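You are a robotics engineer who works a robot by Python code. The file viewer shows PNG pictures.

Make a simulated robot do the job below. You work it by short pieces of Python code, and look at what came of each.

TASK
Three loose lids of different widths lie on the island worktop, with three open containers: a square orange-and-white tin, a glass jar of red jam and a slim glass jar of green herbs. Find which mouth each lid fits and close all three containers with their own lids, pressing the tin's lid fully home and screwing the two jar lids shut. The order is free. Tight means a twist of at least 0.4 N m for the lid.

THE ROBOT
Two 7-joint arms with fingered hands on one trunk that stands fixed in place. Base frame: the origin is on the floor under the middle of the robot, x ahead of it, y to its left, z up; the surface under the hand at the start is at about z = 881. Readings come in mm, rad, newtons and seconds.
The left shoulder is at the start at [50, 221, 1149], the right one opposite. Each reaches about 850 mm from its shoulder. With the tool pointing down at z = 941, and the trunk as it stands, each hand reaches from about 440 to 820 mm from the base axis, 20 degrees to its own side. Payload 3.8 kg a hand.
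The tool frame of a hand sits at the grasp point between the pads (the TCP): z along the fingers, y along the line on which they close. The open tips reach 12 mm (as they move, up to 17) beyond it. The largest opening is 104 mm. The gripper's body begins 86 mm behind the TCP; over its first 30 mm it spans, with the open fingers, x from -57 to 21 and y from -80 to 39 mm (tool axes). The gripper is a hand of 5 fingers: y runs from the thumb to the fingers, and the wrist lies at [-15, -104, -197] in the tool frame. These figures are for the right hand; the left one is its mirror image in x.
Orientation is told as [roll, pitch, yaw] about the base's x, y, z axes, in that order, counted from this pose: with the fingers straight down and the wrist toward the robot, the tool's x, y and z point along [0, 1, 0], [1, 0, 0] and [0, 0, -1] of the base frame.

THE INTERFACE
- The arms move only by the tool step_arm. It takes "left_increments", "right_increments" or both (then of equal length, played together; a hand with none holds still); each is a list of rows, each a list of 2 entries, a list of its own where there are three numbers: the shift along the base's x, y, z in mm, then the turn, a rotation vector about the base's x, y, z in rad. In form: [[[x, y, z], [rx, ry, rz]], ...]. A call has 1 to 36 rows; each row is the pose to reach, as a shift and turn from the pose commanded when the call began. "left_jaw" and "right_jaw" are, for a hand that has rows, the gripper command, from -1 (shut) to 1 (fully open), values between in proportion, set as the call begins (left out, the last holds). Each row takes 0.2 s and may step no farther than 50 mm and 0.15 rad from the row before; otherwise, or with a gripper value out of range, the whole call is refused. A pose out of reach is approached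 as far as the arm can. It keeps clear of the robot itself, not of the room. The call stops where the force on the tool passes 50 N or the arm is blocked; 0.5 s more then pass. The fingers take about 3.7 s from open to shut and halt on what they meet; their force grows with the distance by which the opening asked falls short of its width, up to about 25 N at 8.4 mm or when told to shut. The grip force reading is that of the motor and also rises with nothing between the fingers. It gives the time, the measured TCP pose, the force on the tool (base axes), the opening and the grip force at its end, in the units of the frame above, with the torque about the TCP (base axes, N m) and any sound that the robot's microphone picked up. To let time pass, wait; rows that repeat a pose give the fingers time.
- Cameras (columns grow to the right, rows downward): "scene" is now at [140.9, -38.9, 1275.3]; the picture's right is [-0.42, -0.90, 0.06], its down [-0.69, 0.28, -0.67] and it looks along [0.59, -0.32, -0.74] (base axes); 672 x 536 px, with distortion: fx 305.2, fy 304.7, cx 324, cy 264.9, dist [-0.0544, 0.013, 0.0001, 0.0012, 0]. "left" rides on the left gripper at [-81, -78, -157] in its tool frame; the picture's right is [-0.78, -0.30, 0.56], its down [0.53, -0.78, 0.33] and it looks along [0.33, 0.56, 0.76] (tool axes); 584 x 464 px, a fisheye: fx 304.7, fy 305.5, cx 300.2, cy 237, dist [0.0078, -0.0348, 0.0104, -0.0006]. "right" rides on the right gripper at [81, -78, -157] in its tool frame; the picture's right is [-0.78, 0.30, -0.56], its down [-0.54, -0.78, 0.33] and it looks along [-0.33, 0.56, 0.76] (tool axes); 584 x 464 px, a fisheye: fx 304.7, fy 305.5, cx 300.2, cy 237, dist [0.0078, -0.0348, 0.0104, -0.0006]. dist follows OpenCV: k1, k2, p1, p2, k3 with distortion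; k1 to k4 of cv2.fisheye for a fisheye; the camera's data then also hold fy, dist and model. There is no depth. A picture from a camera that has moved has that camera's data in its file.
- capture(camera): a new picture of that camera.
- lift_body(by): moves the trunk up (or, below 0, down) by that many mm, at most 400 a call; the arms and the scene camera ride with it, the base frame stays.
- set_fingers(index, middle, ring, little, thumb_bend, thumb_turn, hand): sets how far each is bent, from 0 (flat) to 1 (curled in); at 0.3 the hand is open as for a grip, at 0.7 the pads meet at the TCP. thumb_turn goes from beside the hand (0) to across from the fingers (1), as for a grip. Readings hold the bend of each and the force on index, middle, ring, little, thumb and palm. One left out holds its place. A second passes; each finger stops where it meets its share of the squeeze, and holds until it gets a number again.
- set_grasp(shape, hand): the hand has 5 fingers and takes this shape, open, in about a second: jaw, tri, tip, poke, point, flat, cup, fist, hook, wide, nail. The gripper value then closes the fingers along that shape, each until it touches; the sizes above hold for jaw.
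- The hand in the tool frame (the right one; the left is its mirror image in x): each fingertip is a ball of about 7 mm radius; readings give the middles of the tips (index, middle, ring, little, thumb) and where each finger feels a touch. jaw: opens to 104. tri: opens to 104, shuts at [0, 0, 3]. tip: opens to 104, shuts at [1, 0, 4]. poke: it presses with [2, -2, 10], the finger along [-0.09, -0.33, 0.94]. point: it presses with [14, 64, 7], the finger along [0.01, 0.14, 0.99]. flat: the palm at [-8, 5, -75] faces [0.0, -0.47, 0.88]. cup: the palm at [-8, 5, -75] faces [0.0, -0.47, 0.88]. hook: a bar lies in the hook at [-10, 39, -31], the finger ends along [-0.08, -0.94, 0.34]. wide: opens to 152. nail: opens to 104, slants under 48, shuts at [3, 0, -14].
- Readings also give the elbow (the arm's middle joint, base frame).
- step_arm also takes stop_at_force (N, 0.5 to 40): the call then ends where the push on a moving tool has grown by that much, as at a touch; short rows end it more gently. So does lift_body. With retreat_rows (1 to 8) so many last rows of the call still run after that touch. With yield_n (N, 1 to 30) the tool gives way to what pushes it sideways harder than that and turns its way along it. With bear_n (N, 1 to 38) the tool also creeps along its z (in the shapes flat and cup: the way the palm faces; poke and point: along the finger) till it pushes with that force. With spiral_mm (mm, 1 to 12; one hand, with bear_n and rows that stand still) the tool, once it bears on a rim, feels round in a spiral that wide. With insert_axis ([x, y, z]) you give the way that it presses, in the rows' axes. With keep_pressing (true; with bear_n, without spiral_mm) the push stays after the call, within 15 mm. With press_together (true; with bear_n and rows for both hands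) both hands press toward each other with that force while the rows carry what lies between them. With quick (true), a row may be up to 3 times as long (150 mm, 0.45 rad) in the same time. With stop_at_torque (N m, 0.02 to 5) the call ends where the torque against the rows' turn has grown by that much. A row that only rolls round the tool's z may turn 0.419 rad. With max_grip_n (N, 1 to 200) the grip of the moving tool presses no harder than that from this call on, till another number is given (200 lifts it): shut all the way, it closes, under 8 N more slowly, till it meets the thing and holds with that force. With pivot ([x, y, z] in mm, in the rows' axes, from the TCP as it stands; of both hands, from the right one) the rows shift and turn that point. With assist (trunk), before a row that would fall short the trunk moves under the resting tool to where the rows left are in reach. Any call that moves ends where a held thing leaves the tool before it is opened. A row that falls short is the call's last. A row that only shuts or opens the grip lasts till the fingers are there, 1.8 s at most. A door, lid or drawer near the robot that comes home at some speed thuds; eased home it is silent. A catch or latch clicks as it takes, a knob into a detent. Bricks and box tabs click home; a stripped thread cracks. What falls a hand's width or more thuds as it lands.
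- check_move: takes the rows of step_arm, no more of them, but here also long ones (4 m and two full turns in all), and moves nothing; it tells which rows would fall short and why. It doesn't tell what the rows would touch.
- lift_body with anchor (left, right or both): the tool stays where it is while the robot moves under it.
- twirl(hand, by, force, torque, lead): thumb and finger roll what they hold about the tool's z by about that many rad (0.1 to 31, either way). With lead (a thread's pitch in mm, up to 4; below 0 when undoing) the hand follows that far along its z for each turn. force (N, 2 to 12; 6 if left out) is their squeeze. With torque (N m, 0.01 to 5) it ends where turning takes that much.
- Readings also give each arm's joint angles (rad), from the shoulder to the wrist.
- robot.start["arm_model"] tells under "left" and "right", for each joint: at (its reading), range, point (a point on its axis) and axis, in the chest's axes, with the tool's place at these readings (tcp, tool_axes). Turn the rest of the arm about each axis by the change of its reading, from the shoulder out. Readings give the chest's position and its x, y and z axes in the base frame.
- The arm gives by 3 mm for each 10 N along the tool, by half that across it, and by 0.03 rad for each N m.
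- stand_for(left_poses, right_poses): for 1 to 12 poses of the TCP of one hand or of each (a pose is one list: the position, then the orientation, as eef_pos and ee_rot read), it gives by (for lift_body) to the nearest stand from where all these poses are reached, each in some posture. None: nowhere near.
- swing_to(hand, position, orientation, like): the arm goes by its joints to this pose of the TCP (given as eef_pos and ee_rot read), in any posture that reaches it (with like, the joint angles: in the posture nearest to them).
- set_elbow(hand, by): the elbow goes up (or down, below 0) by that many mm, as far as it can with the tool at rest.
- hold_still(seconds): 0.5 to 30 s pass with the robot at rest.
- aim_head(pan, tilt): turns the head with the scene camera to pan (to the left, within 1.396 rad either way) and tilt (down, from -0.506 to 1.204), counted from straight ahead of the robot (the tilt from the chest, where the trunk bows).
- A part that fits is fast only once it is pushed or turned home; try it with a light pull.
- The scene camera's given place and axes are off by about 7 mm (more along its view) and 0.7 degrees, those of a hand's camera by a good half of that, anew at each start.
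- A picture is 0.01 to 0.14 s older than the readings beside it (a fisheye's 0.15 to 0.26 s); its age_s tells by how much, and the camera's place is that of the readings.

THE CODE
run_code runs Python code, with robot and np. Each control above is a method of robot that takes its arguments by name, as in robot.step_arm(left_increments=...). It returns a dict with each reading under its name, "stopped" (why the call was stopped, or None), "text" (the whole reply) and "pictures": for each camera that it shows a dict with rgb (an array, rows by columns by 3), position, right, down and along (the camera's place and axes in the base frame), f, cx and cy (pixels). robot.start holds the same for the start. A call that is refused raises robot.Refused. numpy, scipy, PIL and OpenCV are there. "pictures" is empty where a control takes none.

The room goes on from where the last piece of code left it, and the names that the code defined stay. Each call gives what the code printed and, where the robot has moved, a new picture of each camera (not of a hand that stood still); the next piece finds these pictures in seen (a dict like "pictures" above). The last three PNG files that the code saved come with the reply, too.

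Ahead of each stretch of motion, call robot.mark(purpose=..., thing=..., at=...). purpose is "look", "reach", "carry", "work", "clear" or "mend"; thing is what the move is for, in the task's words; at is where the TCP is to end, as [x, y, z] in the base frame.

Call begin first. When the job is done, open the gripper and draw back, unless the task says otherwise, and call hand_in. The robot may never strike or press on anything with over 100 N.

Request:
begin()

```text
The code runs in /workdir/runs/start0.
time_s: 0.0
left_eef_pos: [495.2, -43.3, 1140.0]
left_ee_rot: [0.001, 0.001, -0.001]
left_force: [0.5, 0.5, 0.3]
left_moment: [0.0, 0.03, 0.05]
left_opening: 103.5
left_finger_force: 0.0
left_shape: jaw
left_bend: [0.3, 0.3, 0.3, 0.3, 0.3, 0.97]
left_finger forces: [0.1, 0.0, 0.0, 0.0, 0.0, 0.1]
left_fingertips: [[-5.7, 57.6, 2.8], [11.1, 58.7, 4.3], [28.2, 59.3, -0.1], [42.8, 56.3, -19.2], [-0.5, -58.9, 1.9]]
left_joint angles: [1.916, 0.271, -1.244, 1.662, 1.157, -1.792, 1.274]
left_elbow: [331.9, 271.5, 1215.3]
right_eef_pos: [377.7, -461.8, 1167.1]
right_ee_rot: [0.0, -0.002, 0.0]
right_force: [0.2, 1.1, 1.0]
right_moment: [0.01, -0.02, -0.02]
right_opening: 103.6
right_finger_force: 0.1
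right_shape: jaw
right_bend: [0.3, 0.3, 0.3, 0.3, 0.3, 0.97]
right_finger forces: [0.1, 0.1, 0.1, 0.0, 0.0, 0.0]
right_fingertips: [[6.1, 57.1, 2.9], [-12.1, 59.3, 3.7], [-27.6, 59.5, -0.1], [-43.3, 57.2, -18.1], [-0.4, -59.2, 1.2]]
right_joint angles: [0.337, 1.312, 0.717, 1.934, 1.435, -1.888, 0.195]
right_elbow: [82.8, -508.1, 1099.4]
trunk travel left (down, up): [-227.0, 230.0]
chest position: [10.6, 1.1, 1155.1]
chest axes: [[0.9903, 0.0004, -0.1392], [-0.0004, 1.0, 0.0001], [0.1392, -0.0001, 0.9903]]
head pan, tilt: [-0.442, 0.705]
at 0 s; pictures: scene, right, left
```

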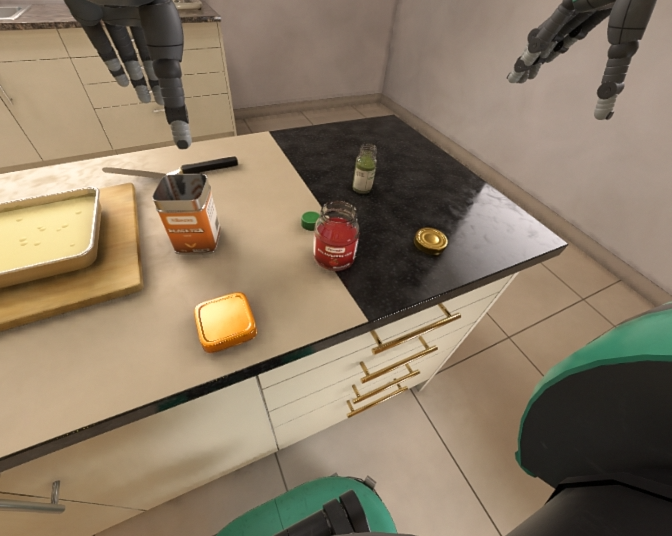

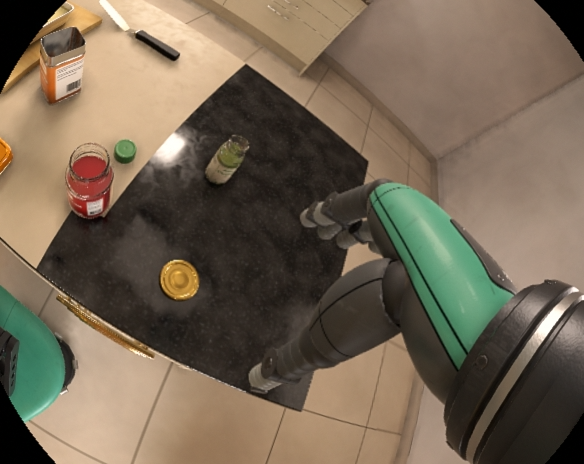

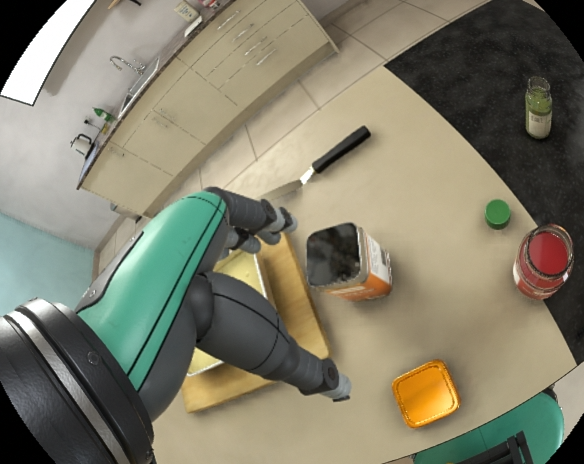

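```python
import cv2, numpy as np
from PIL import Image
from scipy.spatial.transform import Rotation as Rot
from scipy.optimize import least_squares
np.set_printoptions(precision=3, suppress=True, linewidth=160)
st=robot.start
print(st.keys())
for k,p in st['pictures'].items():
    print(k,{a:(b if a!='rgb' else b.shape) for a,b in p.items()})
print(st['arm_model'])
print([m for m in dir(robot) if not m.startswith('_')])
```

```text
dict_keys(['stopped', 'text', 'time_s', 'left_eef_pos', 'left_ee_rot', 'left_force', 'left_moment', 'left_opening', 'left_finger_force', 'left_shape', 'left_bend', 'left_finger forces', 'left_fingertips', 'left_joint angles', 'left_elbow', 'right_eef_pos', 'right_ee_rot', 'right_force', 'right_moment', 'right_opening', 'right_finger_force', 'right_shape', 'right_bend', 'right_finger forces', 'right_fingertips', 'right_joint angles', 'right_elbow', 'trunk travel left (down, up)', 'chest position', 'chest axes', 'head pan, tilt', 'pictures', 'arm_model'])
scene {'position': array([ 140.9,  -38.9, 1275.3]), 'right': array([-0.423, -0.904,  0.059]), 'down': array([-0.686,  0.277, -0.672]), 'along': array([ 0.592, -0.325, -0.738]), 'f': 305.2, 'cx': 324.0, 'cy': 264.9, 'fy': 304.7, 'dist': array([-0.054,  0.013,  0.   ,  0.001,  0.   ]), 'model': 'radial', 'age_s': 0.025, 'rgb': (536, 672, 3)}
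right {'position': array([ 300. , -380.5, 1324.6]), 'right': array([ 0.297, -0.777,  0.555]), 'down': array([-0.777, -0.535, -0.333]), 'along': array([ 0.555, -0.333, -0.762]), 'f': 304.7, 'cx': 300.2, 'cy': 237.0, 'fy': 305.5, 'dist': array([ 0.008, -0.035,  0.01 , -0.001]), 'model': 'fisheye', 'age_s': 0.216, 'rgb': (464, 584, 3)}
left {'position': array([ 418. , -124. , 1298.2]), 'right': array([-0.295, -0.776, -0.558]), 'down': array([-0.778,  0.534, -0.332]), 'along': array([ 0.555,  0.336, -0.761]), 'f': 304.7, 'cx': 300.2, 'cy': 237.0, 'fy': 305.5, 'dist': array([ 0.008, -0.035,  0.01 , -0.001]), 'model': 'fisheye', 'age_s': 0.235, 'rgb': (464, 584, 3)}
{'left': {'at': [1.91585, 0.27018, -1.24355, 1.66138, 1.15698, -1.79245, 1.27444], 'range': [[-1.15192, 2.96706], [-0.40143, 2.56563], [-2.56563, 2.56563], [0.03491, 2.51327], [-2.86234, 2.86234], [-2.00713, 2.00713], [-3.00197, 3.00197]], 'point': [[39.7, 152.2, 0.2], [39.7, 221.2, 0.2], [119.2, 244.6, 28.8], [308.4, 272.2, 106.9], [340.3, 179.7, 155.0], [350.7, -28.4, 234.7], [389.5, -28.4, 195.8]], 'axis': [[0.0, -1.0, 0.0001], [-0.3384, 0.0001, 0.941], [-0.9069, -0.2669, -0.3261], [0.4012, -0.3099, -0.862], [-0.0465, 0.9329, -0.357], [-0.6762, -0.2925, -0.6761], [-0.707, -0.0002, 0.7072]], 'slides': [False, False, False, False, False, False, False], 'tcp': [481.5, -43.3, 53.8], 'tool_axes': [[-0.0004, 1.0, -0.0001], [0.9903, 0.0004, 0.139], [0.139, -0.0001, -0.9903]]}, 'right': {'at': [0.33702, 1.31179, 0.71646, 1.9333, 1.43501, -1.88792, 0.196], 'range': [[-1.15192, 2.96706], [-0.40143, 2.56563], [-2.56563, 2.56563], [0.03491, 2.51327], [-2.86234, 2.86234], [-2.00713, 2.00713], [-3.00197, 3.00197]], 'point': [[39.7, -151.9, 0.2], [39.7, -221.0, 0.3], [47.1, -305.6, -20.9], [79.3, -508.2, -45.2], [132.9, -517.2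, 49.3], [230.8, -475.8, 245.4], [269.7, -475.9, 206.5]], 'axis': [[0.0, -1.0, 0.0001], [-0.9436, 0.0, -0.331], [0.0847, -0.9667, -0.2415], [-0.861, -0.193, 0.4706], [0.4389, 0.1856, 0.8792], [0.1382, -0.9807, 0.1381], [0.7067, -0.0001, -0.7075]], 'slides': [False, False, False, False, False, False, False], 'tcp': [361.6, -460.9, 64.5], 'tool_axes': [[-0.0003, 1.0, -0.0004], [0.9903, 0.0004, 0.1386], [0.1386, -0.0004, -0.9903]]}}
['Refused', 'start']
at 0 s; pictures: none, as the robot has not moved
```

```python
def K(p): return np.array([[p['f'],0,p['cx']],[0,p.get('fy',p['f']),p['cy']],[0,0,1.]])
def RC(p):
    M=np.array([p['right'],p['down'],p['along']],float); U,S,V=np.linalg.svd(M); return U@V
def proj(p,P):
    P=np.atleast_2d(np.array(P,float)); c=(P-p['position'])@RC(p).T
    x=c[:,0]/c[:,2]; y=c[:,1]/c[:,2]; d=np.array(p['dist'],float)
    if p['model']=='fisheye':
        r=np.hypot(c[:,0],c[:,1]); th=np.arctan2(r,c[:,2]); t=th*(1+d[0]*th**2+d[1]*th**4+d[2]*th**6+d[3]*th**8)
        xd=t*c[:,0]/r; yd=t*c[:,1]/r
    else:
        r2=x*x+y*y; k=1+d[0]*r2+d[1]*r2*r2+d[4]*r2**3
        xd=x*k+2*d[2]*x*y+d[3]*(r2+2*x*x); yd=y*k+d[2]*(r2+2*y*y)+2*d[3]*x*y
    return np.c_[p['f']*xd+p['cx'],p['fy']*yd+p['cy']]
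def ray(p,uv):
    uv=np.array(uv,float).reshape(-1,1,2)
    if p['model']=='fisheye': n=cv2.fisheye.undistortPoints(uv,K(p),np.array(p['dist'],float))
    else: n=cv2.undistortPoints(uv,K(p),np.array(p['dist'],float))
    n=n.reshape(-1,2); d=np.c_[n,np.ones(len(n))]@RC(p)
    return d/np.linalg.norm(d,axis=1,keepdims=True)
def onz(p,uv,z):
    d=ray(p,uv); t=(z-p['position'][2])/d[:,2]
    return p['position']+d*t[:,None]
def tri(obs):
    A=np.zeros((3,3));b=np.zeros(3)
    for p,uv in obs:
        d=ray(p,uv)[0]; M=np.eye(3)-np.outer(d,d); A+=M; b+=M@p['position']
    X=np.linalg.solve(A,b)
    return X,[np.round(proj(p,X)[0]-uv,1) for p,uv in obs]
def zoom(p,box,s=8,name=None,curves=(),grid=10,gamma=1.0):
    x0,y0,x1,y1=box; im=p['rgb'][y0:y1,x0:x1]
    if gamma!=1: im=(255*(im/255.)**gamma).astype(np.uint8)
    im=cv2.resize(im,None,fx=s,fy=s,interpolation=cv2.INTER_CUBIC).copy()
    if grid:
        for x in range(-(-x0//grid)*grid,x1,grid):
            X=int((x-x0+.5)*s); cv2.line(im,(X,0),(X,6),(0,255,255),1); cv2.putText(im,str(x),(X-12,18),0,.38,(0,255,255),1)
        for y in range(-(-y0//grid)*grid,y1,grid):
            Y=int((y-y0+.5)*s); cv2.line(im,(0,Y),(6,Y),(0,255,255),1); cv2.putText(im,str(y),(8,Y+4),0,.38,(0,255,255),1)
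        for x in range(-(-x0//grid)*grid,x1,grid):
            for y in range(-(-y0//grid)*grid,y1,grid):
                cv2.circle(im,(int((x-x0+.5)*s),int((y-y0+.5)*s)),1,(0,255,255),-1)
    cols=[(0,0,255),(255,0,255),(0,255,0),(255,255,0),(255,0,0)]
    for i,c in enumerate(curves):
        uv=(proj(p,c)-[x0,y0]+.5)*s
        for q in uv: cv2.circle(im,(int(round(q[0])),int(round(q[1]))),1,cols[i%5],-1)
    if name: Image.fromarray(im).save(name)
    return im
def tile(ims,name,cols=3):
    h=max(i.shape[0] for i in ims); w=max(i.shape[1] for i in ims)
    rows=-(-len(ims)//cols); o=np.zeros((rows*h,min(cols,len(ims))*w,3),np.uint8)
    for k,i in enumerate(ims): o[(k//cols)*h:(k//cols)*h+i.shape[0],(k%cols)*w:(k%cols)*w+i.shape[1]]=i
    Image.fromarray(o).save(name)
S0,R0,L0=[st['pictures'][k] for k in('scene','right','left')]
print(S0['dist'].tolist(),S0['right'].tolist())
tile([zoom(S0,(140,160,240,260),6),zoom(L0,(300,210,400,310),6),zoom(R0,(15,15,115,115),6),zoom(S0,(175,275,275,375),6),zoom(L0,(375,345,475,445),6)],'a.png')
tile([zoom(S0,(285,190,375,280),6),zoom(L0,(475,190,584,310),5),zoom(R0,(55,132,145,222),6),zoom(S0,(335,135,395,200),9),zoom(L0,(505,70,575,145),8),zoom(R0,(195,125,260,190),9)],'b.png')
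tile([zoom(S0,(400,212,460,272),10),zoom(R0,(150,250,210,310),10)],'c.png')
```

```text
[-0.0544, 0.013, 0.0001, 0.0012, 0.0] [-0.4226, -0.9044, 0.0593]
at 0 s; pictures: a.png, b.png, c.png
```

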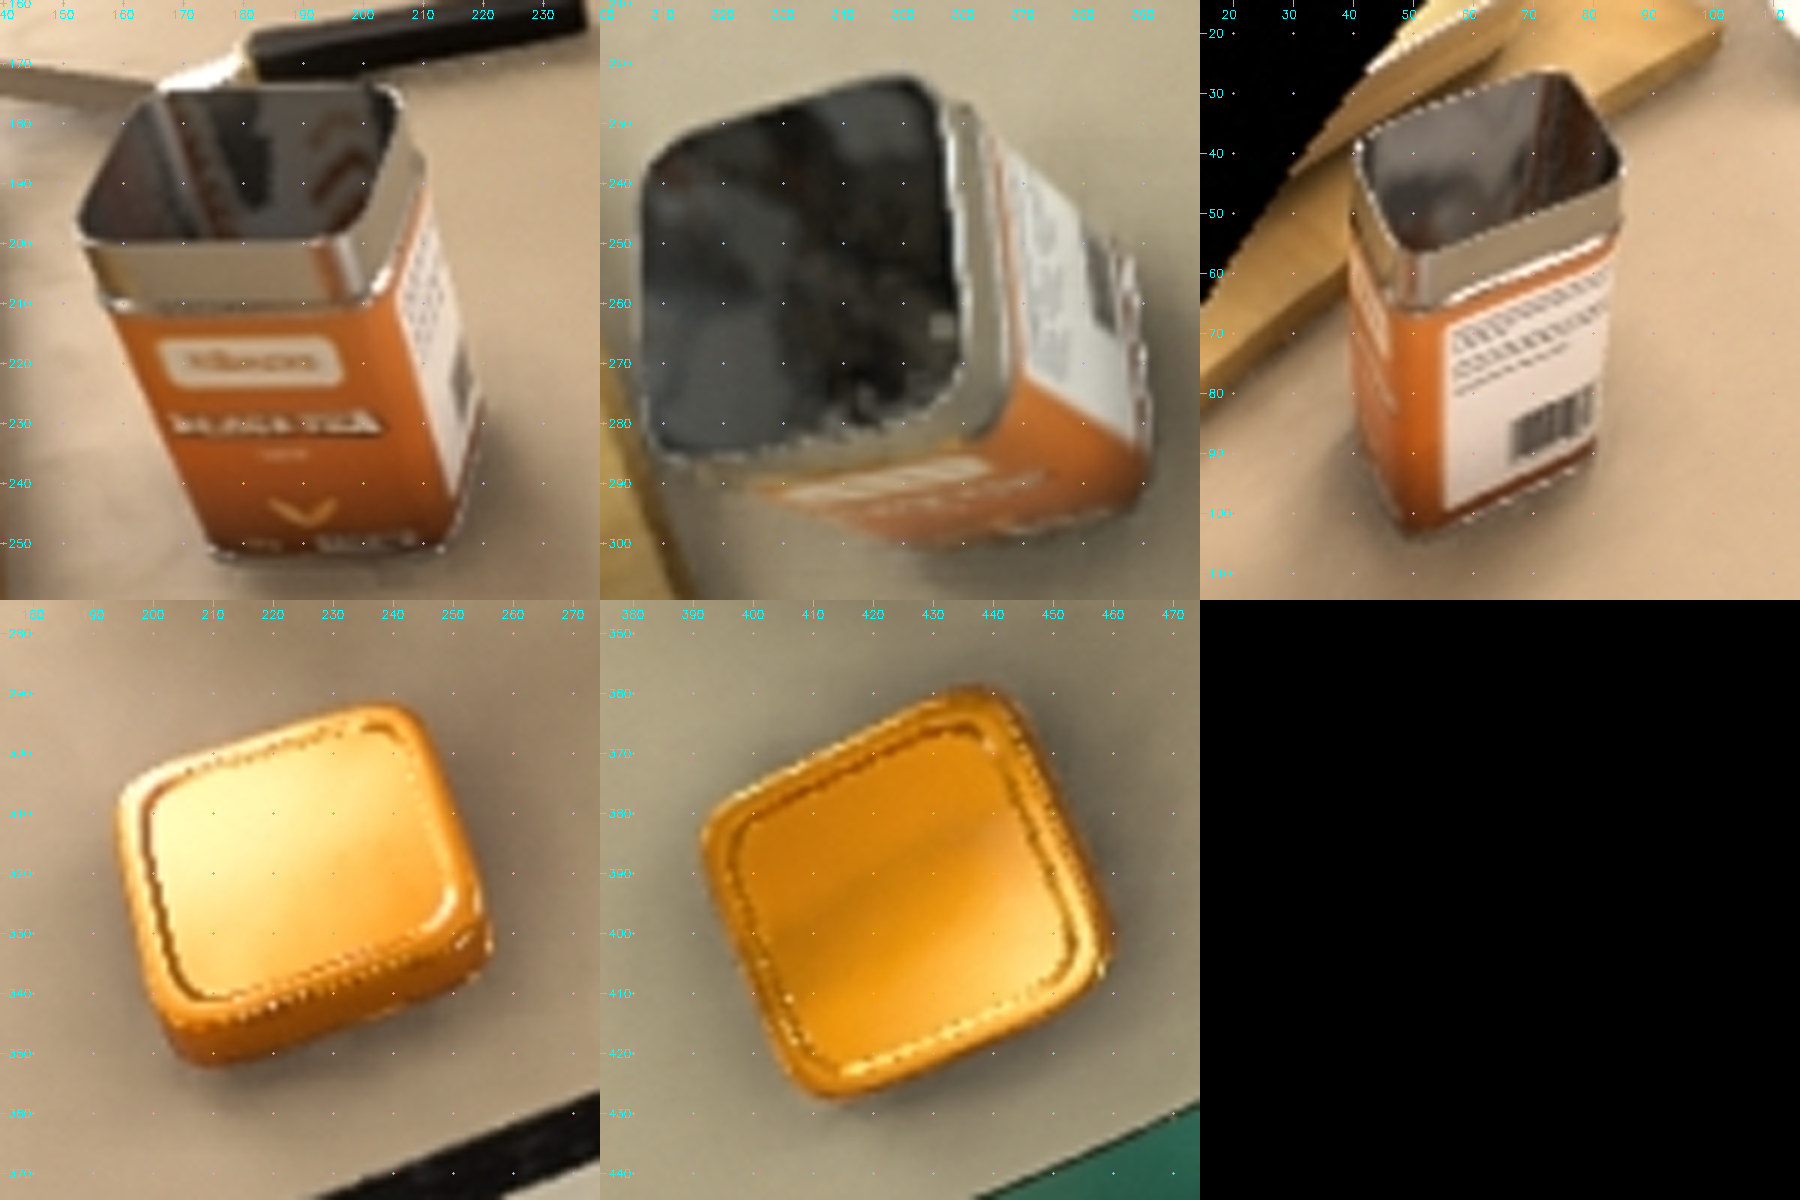

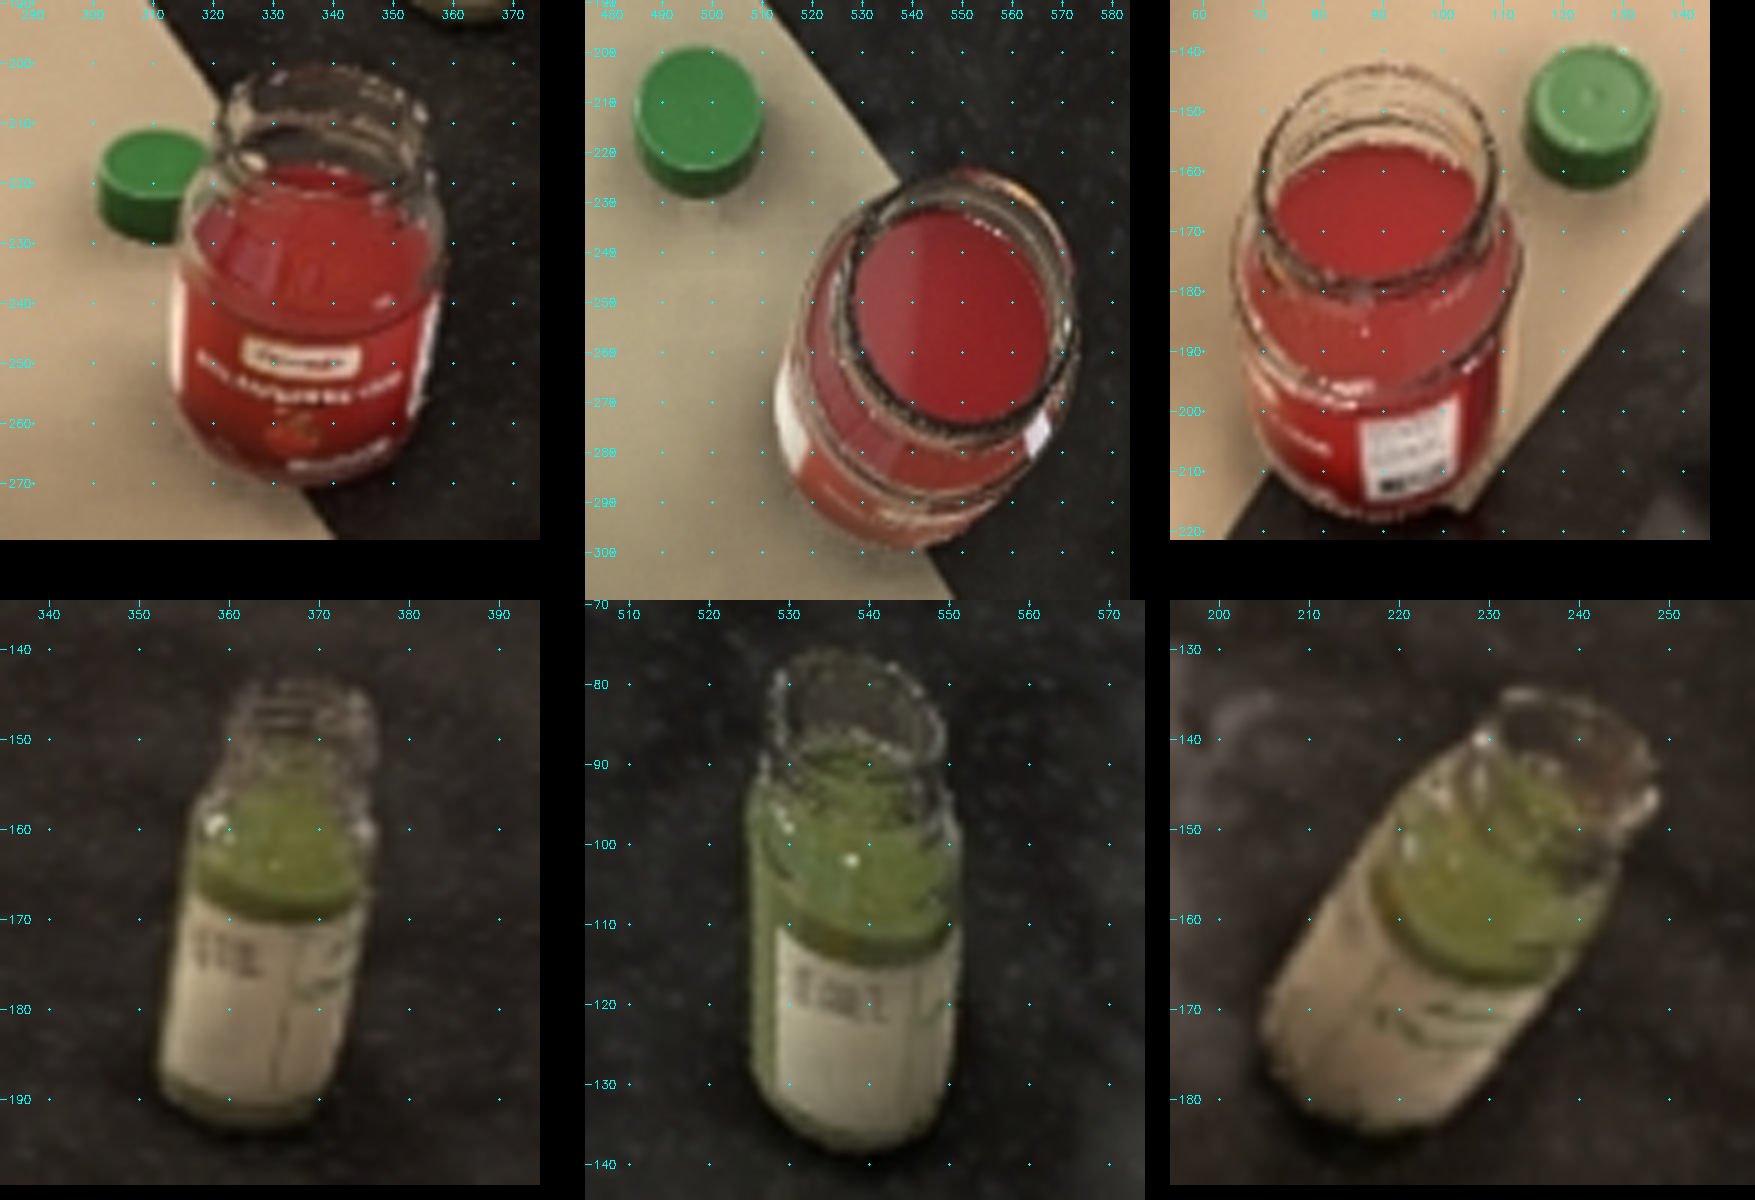

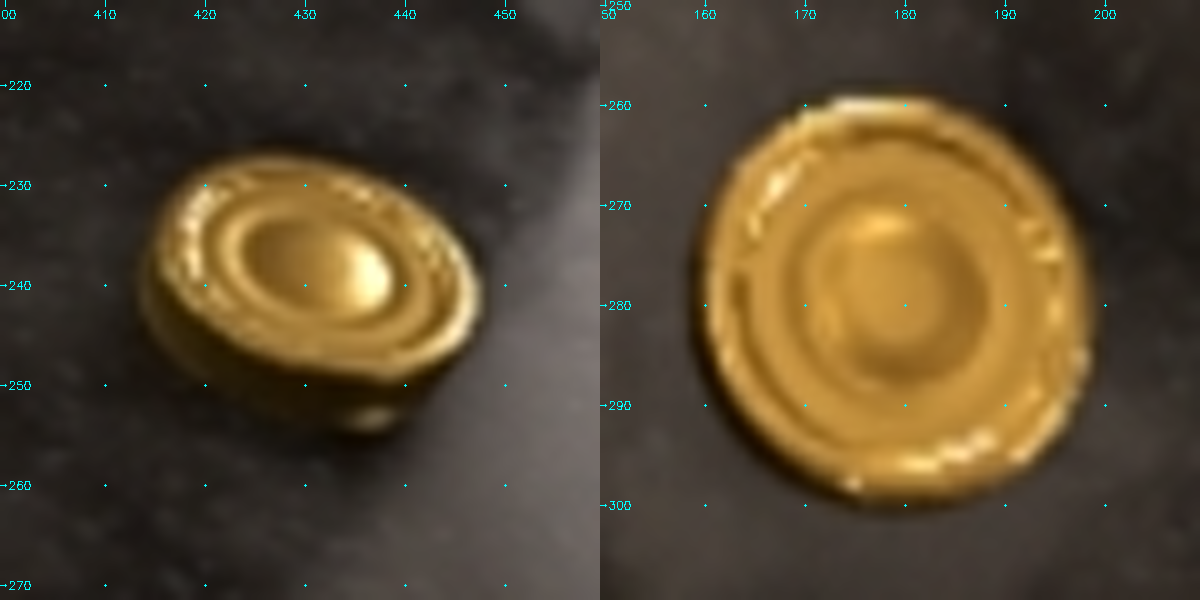

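```python
print('green lid',tri([(S0,(310.5,216.6)),(L0,(497.5,211.2)),(R0,(124.7,148.3))]))
print('gold',tri([(S0,(431.2,238.3)),(R0,(179.4,279.4))]))
print('jam mouth',tri([(S0,(339,211)),(L0,(549.3,250)),(R0,(89,161.3))]))
print('herb mouth',tri([(S0,(368.3,147)),(L0,(538.3,83)),(R0,(239,141.5))]))
print('tin lid',tri([(S0,(223.5,317.5)),(L0,(425.3,394))]))
print('tin mouth',tri([(S0,(180.5,186)),(L0,(333,256)),(R0,(62.5,41))]))
def z2(p,c,r=20,s=10,**k): 
    x,y=int(c[0]),int(c[1]); return zoom(p,(max(0,x-r),max(0,y-r),x+r,y+r),s,**k)
tile([z2(S0,(269,132)),z2(L0,(384,66)),z2(R0,(246,65)),z2(S0,(368,321)),z2(L0,(568,360)),z2(R0,(37,268)),z2(S0,(237,161)),z2(L0,(366,131)),z2(R0,(177,57))],'a.png')
tile([z2(S0,(182,169)),z2(L0,(316,168)),z2(R0,(138,34)),z2(S0,(394,115)),z2(L0,(493,20)),z2(R0,(367,161)),z2(S0,(567,245)),z2(R0,(302,408)),z2(S0,(142,287)),z2(L0,(329,352)),z2(S0,(133,184)),z2(R0,(101,20))],'b.png')
```

```text
green lid (array([ 554.523, -228.323,  908.944]), [array([0.2, 0.8]), array([0.7, 0.5]), array([ 0.7, -1.6])])
gold (array([ 425.355, -414.925,  905.186]), [array([-0.6, -0.5]), array([-0.1,  1. ])])
jam mouth (array([ 460.828, -231.851,  988.658]), [array([-0.3,  1.2]), array([ 1.5, -0.9]), array([ 0.1, -1.5])])
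herb mouth (array([ 624.923, -378.662,  992.313]), [array([-1.3,  0.2]), array([1.9, 0.9]), array([ 1.1, -0.6])])
tin lid (array([399.859, -31.017, 904.405]), [array([1.7, 0. ]), array([-1.8,  0.3])])
tin mouth (array([ 586.492,  -24.126, 1002.548]), [array([1.4, 1.8]), array([-0.4, -1.4]), array([-0.5, -1.2])])
at 0 s; pictures: a.png, b.png
```

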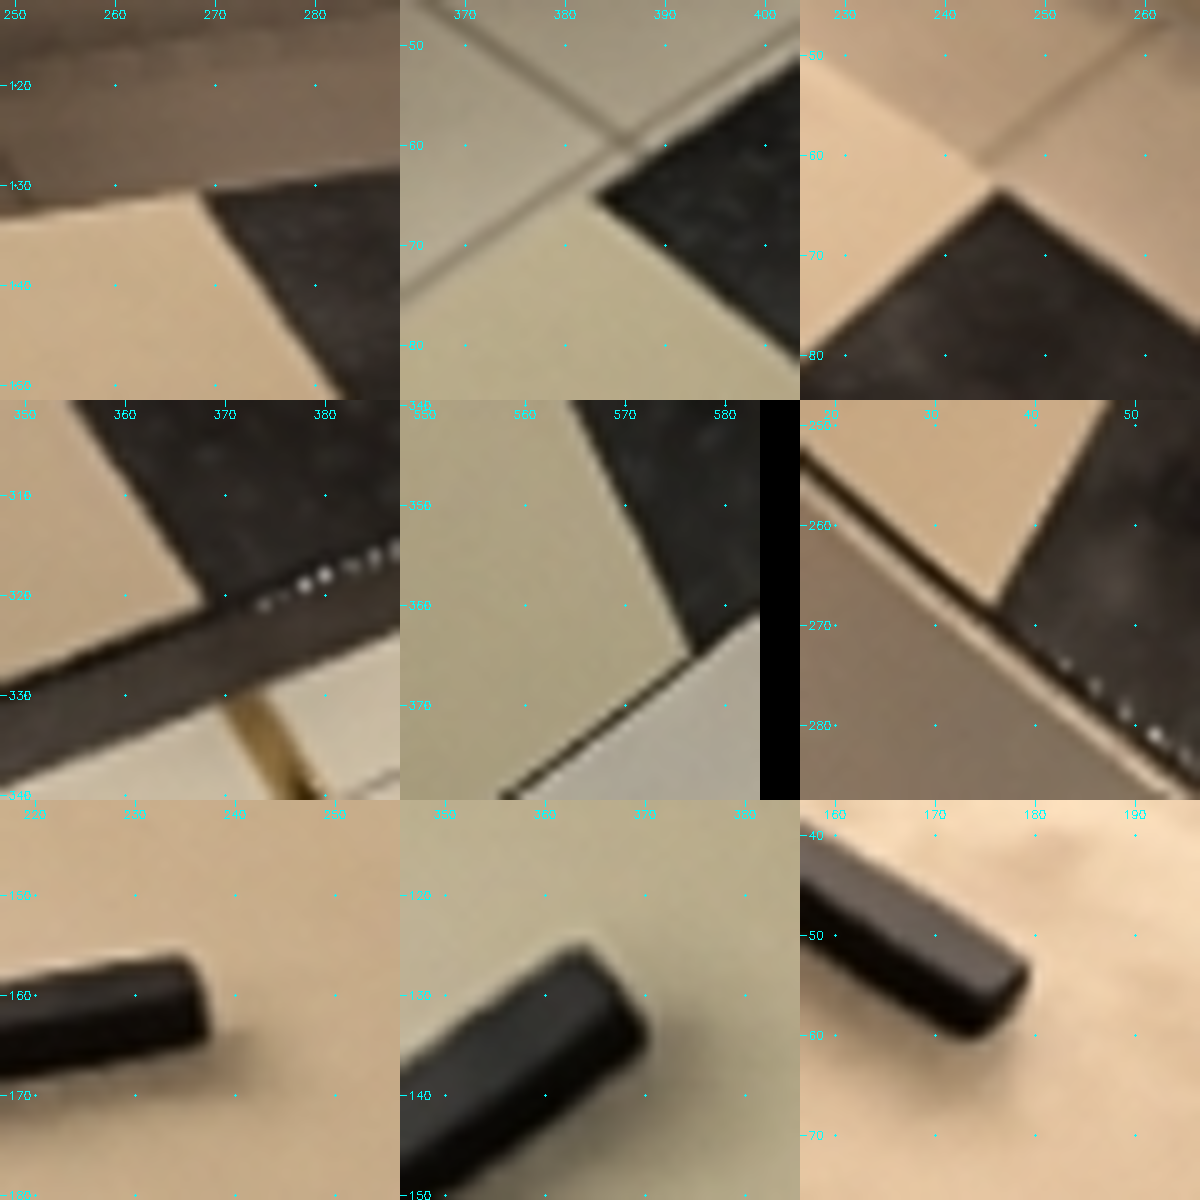

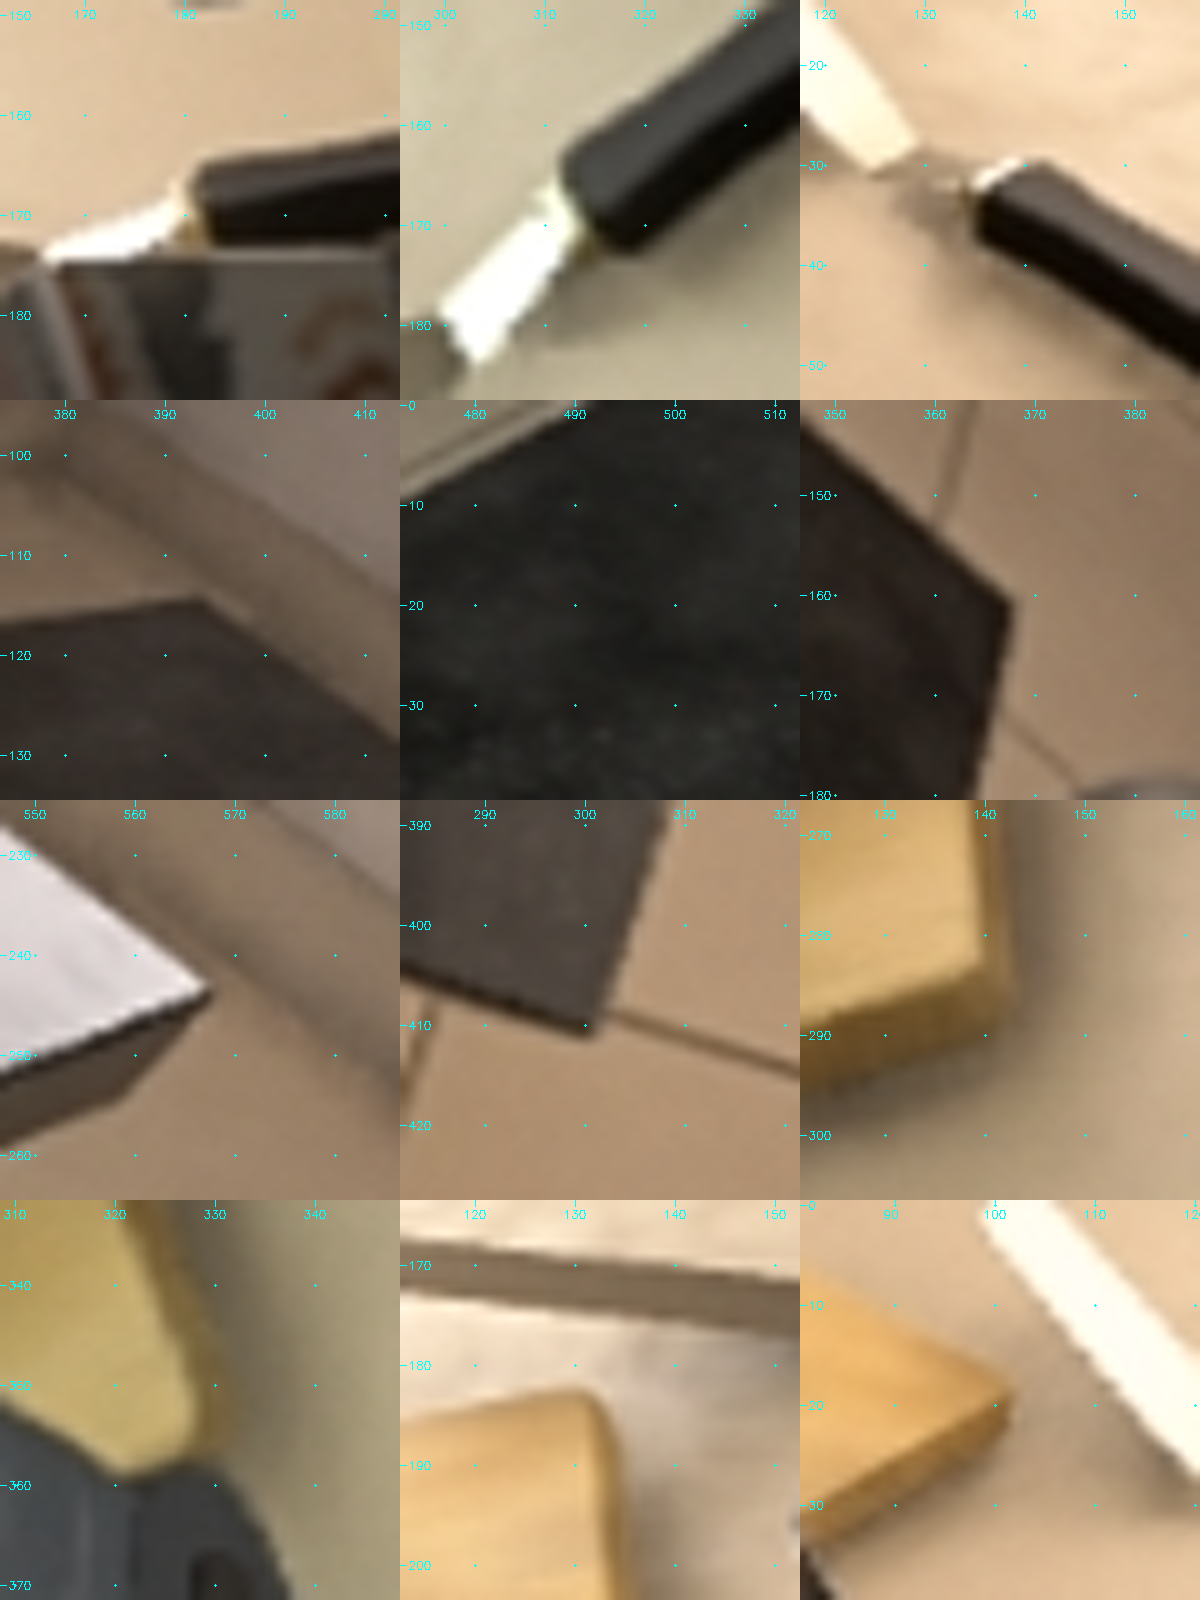

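```python
def cap(cam,n=4):
    ps=[]
    for i in range(n):
        r=robot.capture(camera=cam); ps.append(r['pictures'][cam])
    p=dict(ps[-1]); p['rgb']=np.mean([q['rgb'].astype(float) for q in ps],0).round().astype(np.uint8); 
    return p
r=robot.capture(camera='scene'); print(r.keys()); print(r['text'])
S0=cap('scene',6);L0=cap('left',6);R0=cap('right',6)
B=np.array([[0,1,0],[1,0,0],[0,0,-1.]]).T
def Rt(rpy): return Rot.from_euler('xyz',rpy).as_matrix()@B
def rpy(R): return Rot.from_matrix(R@B.T).as_euler('xyz')
def pose(r,h): return np.array(r[h+'_eef_pos'],float),Rt(r[h+'_ee_rot'])
def tips(r,h):
    p,R=pose(r,h); return p+np.array(r[h+'_fingertips'])@R.T
def ball(cam,c,rad=7,n=24):
    d=c-cam['position']; d/=np.linalg.norm(d); a=np.cross(d,[0.3,0.2,1]); a/=np.linalg.norm(a); b=np.cross(d,a)
    t=np.linspace(0,2*np.pi,n,endpoint=False); return c+rad*(np.outer(np.cos(t),a)+np.outer(np.sin(t),b))
tile([zoom(S0,(100,55,200,155),7,curves=[ball(S0,c) for c in tips(st,'left')]),zoom(S0,(495,40,630,130),6,curves=[ball(S0,c) for c in tips(st,'right')]),
zoom(L0,(220,190,370,410),4,curves=[ball(L0,c) for c in tips(st,'left')]),zoom(R0,(230,180,380,400),4,curves=[ball(R0,c) for c in tips(st,'right')])],'a.png',2)
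```

```text
dict_keys(['stopped', 'text', 'taken', 'pictures'])
taken
at 0 s; pictures: a.png
```

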